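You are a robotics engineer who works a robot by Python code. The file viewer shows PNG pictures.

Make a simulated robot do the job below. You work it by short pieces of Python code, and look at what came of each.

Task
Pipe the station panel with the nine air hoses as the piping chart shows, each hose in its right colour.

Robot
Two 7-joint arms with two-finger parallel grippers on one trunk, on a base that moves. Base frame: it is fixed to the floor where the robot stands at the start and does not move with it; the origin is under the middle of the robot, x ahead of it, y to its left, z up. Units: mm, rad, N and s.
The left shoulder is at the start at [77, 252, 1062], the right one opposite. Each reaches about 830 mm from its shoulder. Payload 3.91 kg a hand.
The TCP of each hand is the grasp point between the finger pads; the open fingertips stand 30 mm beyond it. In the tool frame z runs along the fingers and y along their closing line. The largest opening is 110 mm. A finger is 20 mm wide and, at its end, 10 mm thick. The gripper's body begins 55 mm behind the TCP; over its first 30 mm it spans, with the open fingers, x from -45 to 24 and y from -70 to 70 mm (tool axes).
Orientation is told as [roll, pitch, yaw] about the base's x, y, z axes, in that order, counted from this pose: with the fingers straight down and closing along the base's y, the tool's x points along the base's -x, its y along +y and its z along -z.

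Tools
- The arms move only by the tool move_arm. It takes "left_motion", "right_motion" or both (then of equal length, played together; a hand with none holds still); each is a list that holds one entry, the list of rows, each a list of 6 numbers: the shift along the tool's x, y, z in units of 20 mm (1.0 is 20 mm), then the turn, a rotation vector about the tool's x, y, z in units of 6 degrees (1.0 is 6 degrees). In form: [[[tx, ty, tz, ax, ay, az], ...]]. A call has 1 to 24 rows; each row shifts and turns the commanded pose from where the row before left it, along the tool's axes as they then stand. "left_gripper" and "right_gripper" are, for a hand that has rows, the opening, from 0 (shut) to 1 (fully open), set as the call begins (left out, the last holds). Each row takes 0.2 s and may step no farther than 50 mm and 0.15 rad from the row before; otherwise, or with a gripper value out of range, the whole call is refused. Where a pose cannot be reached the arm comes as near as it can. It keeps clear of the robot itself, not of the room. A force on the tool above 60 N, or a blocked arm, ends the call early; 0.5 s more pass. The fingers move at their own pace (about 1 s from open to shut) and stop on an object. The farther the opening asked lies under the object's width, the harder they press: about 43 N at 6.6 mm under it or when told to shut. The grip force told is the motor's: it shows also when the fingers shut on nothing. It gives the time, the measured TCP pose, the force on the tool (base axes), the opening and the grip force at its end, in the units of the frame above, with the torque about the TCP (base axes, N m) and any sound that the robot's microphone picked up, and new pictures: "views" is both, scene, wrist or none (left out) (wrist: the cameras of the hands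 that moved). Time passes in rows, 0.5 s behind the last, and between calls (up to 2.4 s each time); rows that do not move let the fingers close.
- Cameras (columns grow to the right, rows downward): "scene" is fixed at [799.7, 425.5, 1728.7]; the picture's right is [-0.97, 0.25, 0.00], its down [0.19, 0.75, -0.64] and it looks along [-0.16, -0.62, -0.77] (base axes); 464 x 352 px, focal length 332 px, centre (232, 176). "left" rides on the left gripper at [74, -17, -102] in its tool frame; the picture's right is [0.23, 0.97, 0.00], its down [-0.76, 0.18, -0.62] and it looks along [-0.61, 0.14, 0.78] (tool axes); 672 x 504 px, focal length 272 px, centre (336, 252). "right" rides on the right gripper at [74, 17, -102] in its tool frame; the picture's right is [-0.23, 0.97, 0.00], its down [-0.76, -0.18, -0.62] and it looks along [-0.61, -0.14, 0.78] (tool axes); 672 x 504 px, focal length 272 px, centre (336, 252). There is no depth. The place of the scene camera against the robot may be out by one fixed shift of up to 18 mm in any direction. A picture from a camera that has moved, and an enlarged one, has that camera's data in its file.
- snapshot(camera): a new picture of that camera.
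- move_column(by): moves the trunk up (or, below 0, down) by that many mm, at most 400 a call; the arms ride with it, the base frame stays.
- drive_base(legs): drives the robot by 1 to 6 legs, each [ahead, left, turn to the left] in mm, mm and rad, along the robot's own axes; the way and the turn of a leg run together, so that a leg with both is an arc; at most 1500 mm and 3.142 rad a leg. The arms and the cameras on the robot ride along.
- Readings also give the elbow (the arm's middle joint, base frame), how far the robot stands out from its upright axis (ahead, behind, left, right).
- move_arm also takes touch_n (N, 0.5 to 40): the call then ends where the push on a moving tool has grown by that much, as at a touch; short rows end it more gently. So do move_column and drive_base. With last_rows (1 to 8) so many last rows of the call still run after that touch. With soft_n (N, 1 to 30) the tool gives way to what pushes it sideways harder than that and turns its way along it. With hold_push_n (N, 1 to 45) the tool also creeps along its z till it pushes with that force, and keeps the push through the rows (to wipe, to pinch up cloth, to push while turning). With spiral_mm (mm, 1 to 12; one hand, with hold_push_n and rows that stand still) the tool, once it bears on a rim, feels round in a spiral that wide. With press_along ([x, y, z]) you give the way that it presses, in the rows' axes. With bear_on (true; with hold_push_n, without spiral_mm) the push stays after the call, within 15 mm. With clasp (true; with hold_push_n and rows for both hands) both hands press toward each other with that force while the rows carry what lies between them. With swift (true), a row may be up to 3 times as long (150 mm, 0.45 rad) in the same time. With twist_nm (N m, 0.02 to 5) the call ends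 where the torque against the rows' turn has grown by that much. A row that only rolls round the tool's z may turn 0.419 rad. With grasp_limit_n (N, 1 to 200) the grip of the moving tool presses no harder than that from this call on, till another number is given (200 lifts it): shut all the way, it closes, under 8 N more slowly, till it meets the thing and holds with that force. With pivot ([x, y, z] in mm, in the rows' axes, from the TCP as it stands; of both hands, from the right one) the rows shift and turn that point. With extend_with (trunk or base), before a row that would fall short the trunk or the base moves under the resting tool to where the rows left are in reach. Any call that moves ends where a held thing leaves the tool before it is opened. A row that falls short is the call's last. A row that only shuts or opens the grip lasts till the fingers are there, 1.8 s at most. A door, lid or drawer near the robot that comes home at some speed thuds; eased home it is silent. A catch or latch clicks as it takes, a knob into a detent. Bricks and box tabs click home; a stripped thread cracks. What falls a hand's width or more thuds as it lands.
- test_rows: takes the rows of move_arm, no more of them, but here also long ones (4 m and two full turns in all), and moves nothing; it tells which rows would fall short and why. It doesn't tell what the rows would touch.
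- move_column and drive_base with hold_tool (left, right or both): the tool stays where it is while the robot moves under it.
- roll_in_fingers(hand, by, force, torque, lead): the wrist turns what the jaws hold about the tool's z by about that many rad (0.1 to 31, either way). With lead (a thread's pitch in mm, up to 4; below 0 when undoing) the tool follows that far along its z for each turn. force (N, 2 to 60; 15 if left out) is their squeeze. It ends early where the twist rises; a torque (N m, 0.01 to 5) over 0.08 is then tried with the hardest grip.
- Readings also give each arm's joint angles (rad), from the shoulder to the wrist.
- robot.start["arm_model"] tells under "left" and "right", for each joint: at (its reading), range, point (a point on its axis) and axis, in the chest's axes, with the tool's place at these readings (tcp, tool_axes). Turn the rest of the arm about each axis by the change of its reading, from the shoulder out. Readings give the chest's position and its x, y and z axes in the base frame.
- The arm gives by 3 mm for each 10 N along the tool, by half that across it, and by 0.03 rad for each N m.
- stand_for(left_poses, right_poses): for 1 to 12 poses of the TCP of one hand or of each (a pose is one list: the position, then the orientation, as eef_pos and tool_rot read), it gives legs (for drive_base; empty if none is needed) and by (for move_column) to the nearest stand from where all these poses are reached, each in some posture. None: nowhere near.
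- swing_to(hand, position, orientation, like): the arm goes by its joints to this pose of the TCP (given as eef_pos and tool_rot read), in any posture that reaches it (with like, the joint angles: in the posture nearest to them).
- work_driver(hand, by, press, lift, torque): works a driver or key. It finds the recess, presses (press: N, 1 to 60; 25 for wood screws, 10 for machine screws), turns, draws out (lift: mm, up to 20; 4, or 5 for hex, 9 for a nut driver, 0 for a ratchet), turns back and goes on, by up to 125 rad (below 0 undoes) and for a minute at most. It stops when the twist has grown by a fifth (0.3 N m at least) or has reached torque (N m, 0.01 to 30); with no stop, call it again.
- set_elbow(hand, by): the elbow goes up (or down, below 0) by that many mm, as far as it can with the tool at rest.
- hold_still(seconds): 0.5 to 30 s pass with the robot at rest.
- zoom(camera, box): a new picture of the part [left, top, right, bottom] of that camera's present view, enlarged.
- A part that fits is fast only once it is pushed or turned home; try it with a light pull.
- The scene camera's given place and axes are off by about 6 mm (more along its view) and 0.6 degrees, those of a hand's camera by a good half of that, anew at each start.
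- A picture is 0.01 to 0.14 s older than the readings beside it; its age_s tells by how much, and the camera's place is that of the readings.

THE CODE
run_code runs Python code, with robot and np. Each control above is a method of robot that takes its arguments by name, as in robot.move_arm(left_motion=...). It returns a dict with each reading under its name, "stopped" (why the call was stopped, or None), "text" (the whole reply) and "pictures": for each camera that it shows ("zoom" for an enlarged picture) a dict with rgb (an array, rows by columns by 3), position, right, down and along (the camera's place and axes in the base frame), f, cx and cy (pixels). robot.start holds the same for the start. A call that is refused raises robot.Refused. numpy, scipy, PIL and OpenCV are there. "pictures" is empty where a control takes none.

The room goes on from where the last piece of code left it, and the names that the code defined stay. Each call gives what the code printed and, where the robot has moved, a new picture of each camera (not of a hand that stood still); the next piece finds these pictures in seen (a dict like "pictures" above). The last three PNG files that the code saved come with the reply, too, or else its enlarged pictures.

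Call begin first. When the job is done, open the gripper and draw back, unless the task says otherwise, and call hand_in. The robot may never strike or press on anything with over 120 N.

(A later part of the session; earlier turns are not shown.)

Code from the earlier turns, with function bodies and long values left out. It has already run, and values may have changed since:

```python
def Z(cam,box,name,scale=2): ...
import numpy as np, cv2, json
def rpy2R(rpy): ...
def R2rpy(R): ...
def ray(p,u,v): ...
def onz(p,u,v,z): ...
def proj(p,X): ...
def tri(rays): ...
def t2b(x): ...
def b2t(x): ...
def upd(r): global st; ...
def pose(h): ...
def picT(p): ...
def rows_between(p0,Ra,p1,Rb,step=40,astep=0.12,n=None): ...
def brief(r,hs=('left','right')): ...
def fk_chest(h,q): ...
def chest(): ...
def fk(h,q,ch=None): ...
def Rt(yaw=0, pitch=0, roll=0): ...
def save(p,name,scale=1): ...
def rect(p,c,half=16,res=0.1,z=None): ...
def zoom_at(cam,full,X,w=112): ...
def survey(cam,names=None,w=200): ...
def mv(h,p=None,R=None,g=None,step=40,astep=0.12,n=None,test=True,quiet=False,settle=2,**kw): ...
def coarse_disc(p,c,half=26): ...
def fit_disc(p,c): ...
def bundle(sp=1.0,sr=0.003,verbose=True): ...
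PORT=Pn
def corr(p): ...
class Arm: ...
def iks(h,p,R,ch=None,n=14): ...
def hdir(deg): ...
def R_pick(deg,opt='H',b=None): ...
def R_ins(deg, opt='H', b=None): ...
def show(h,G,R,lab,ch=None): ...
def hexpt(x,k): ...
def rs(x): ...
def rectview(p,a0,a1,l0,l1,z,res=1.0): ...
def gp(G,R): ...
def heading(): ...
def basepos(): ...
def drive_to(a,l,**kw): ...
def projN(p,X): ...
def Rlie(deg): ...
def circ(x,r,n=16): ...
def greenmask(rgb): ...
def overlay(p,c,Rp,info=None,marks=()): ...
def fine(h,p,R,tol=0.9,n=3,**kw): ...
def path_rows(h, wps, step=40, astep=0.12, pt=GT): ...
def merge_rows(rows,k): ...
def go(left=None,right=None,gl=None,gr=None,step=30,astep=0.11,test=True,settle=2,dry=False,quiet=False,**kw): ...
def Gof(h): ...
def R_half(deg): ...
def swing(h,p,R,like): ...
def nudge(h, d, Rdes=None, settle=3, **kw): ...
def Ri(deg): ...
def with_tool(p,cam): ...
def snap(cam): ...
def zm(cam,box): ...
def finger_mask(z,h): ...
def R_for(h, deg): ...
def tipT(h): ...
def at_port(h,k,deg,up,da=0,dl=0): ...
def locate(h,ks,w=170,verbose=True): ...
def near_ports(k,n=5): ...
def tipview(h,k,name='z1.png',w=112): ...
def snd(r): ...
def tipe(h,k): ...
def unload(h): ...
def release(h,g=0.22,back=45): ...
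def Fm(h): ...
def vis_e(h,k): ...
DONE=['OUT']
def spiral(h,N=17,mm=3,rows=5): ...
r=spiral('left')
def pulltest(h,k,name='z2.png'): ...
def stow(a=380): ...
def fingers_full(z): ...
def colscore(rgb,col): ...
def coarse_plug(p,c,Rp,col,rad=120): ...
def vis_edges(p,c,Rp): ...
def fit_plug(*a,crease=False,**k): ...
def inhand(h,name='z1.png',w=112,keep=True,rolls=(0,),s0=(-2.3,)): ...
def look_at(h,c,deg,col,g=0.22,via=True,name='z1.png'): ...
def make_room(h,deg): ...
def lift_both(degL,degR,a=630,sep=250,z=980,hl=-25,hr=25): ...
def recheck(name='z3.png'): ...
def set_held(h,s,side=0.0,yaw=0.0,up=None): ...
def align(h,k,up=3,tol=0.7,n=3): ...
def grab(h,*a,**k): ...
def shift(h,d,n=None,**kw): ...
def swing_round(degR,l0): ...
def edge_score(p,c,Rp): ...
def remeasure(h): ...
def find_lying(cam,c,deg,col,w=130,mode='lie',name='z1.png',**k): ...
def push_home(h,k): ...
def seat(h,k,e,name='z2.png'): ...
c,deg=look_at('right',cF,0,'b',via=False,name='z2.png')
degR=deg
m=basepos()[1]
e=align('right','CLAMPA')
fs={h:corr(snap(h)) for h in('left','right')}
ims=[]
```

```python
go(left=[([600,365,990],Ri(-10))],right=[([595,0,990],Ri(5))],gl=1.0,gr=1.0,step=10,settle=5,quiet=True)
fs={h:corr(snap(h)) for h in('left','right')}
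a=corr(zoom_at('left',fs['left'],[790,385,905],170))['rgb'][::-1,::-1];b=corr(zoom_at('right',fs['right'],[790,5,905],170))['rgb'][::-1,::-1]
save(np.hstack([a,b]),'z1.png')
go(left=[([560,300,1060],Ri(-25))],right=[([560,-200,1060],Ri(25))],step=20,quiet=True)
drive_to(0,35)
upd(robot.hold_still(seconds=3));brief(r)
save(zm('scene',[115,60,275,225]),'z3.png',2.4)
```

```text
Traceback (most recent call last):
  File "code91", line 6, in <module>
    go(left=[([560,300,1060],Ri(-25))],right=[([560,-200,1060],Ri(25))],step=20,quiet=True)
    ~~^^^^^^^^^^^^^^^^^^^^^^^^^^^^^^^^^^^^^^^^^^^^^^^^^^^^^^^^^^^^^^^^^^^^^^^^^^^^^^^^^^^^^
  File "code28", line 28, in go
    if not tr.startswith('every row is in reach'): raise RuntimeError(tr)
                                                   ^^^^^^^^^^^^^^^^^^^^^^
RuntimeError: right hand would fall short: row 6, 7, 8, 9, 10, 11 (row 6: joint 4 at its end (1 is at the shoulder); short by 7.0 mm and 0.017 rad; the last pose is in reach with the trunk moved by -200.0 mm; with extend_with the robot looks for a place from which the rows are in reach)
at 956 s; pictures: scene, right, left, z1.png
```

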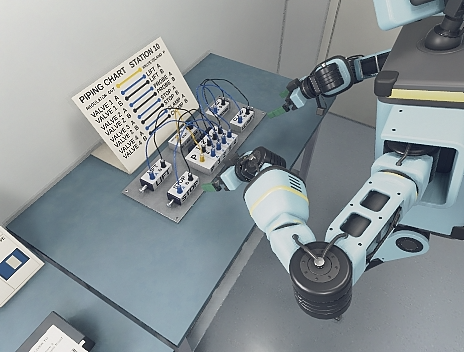

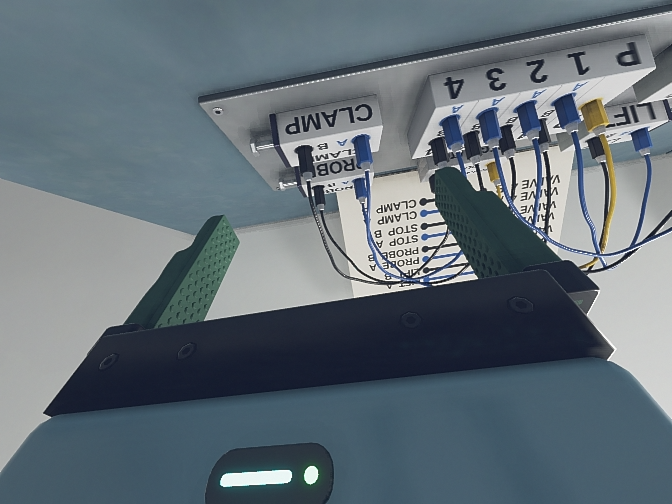

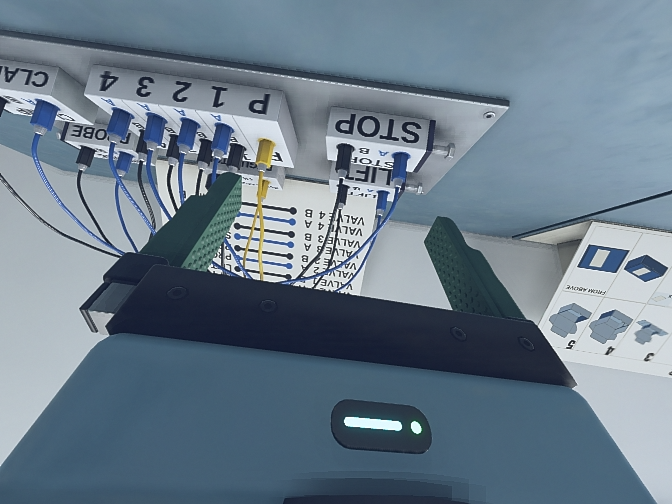

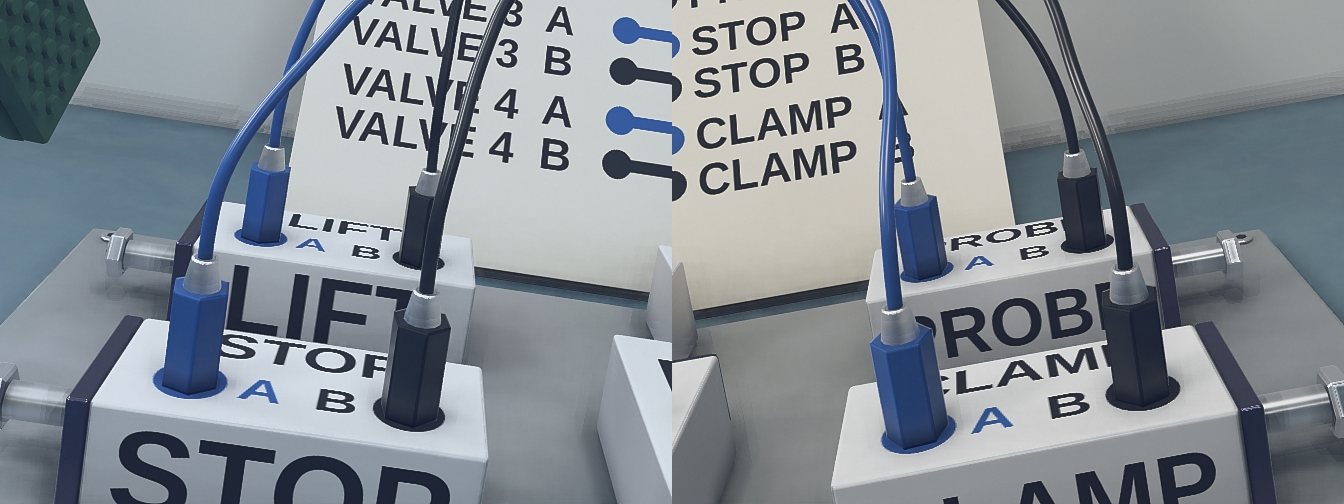

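```python
drive_to(-10,35)
r=upd(robot.hold_still(seconds=3));brief(r);print(snd(r))
save(zm('scene',[80,35,280,225]),'z3.png',2.6)
```

```text
base [-10.3  34.2] 0.017 stop None
left: p=[ 421.3  368.4 1012.9] z=[0.7, -0.12, -0.71] y=[0.17, 0.98, 0.0] F=[-0.3  0.1  0.1] w=109.8 g=0.0 q=[1.57, 1.44, -1.56, 2.36, 0.7, -0.9, 1.03]
right: p=[ 414.1   -5.4 1011.2] z=[0.71, 0.06, -0.7] y=[-0.09, 1.0, -0.0] F=[-0.8 -0.4 -0.3] w=109.9 g=0.2 q=[1.1, 0.33, -1.14, 2.24, 0.2, -1.9, 1.18]
stopped=None t=960.6
[]
at 961 s; pictures: scene, right, left, z3.png
```

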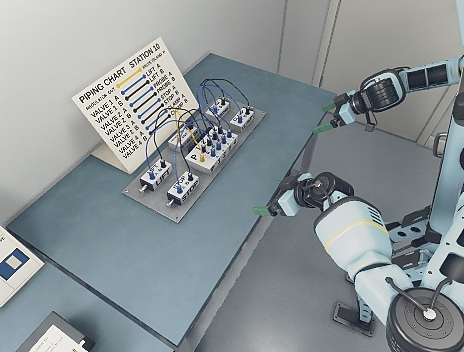

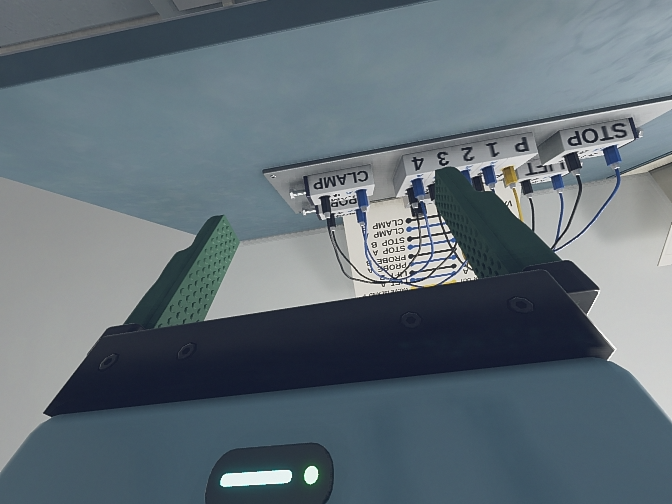

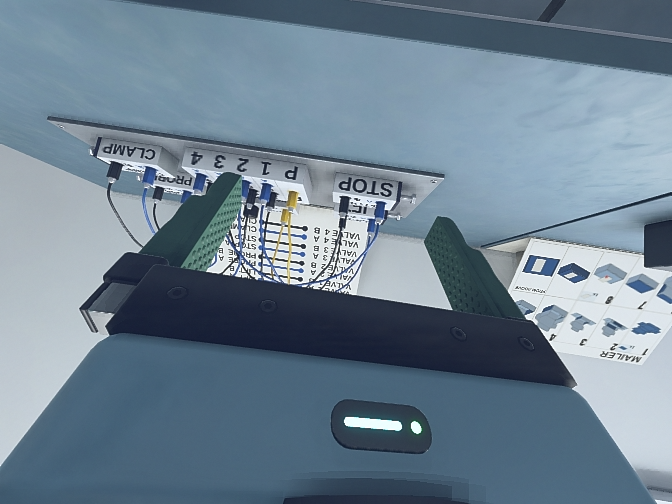

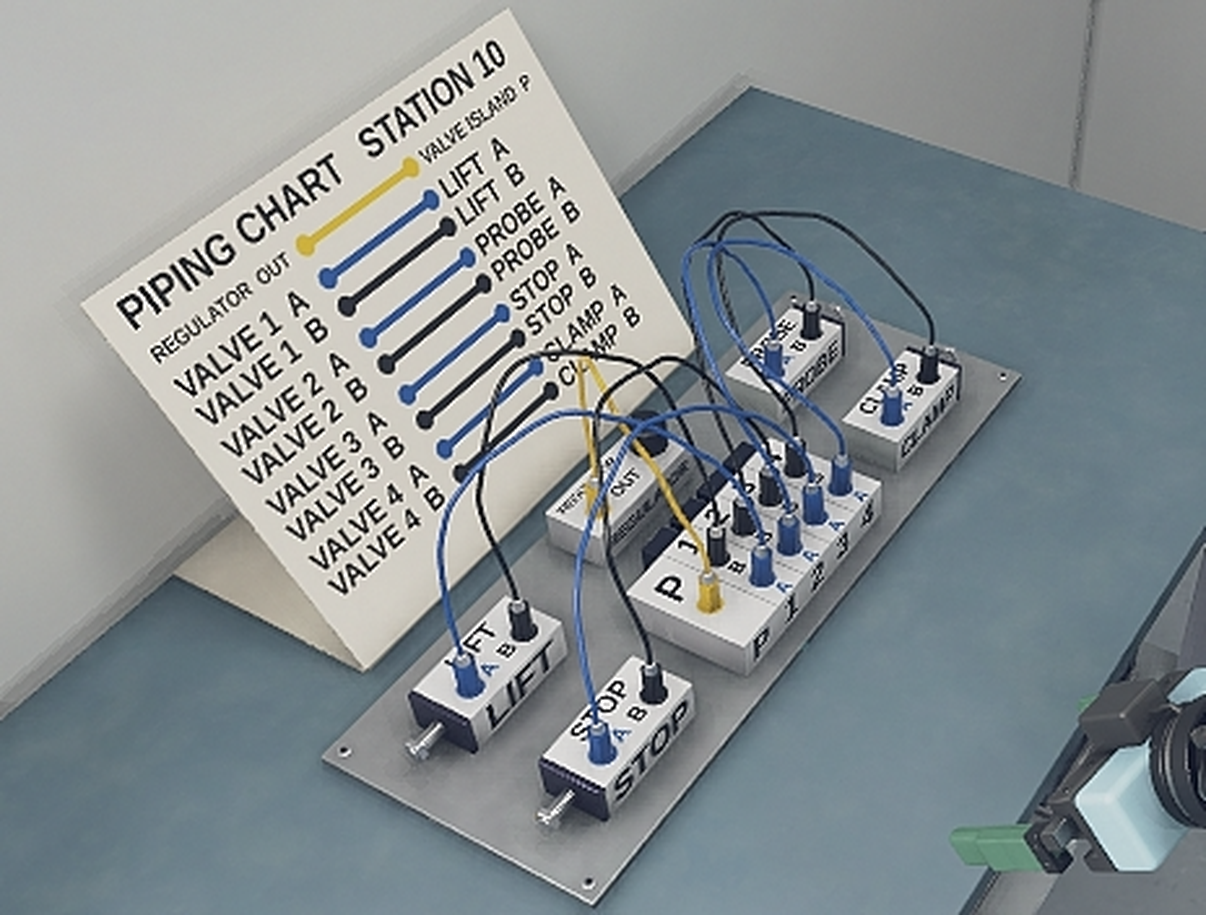

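Request:
hand_in()

```text
Handed in.
```

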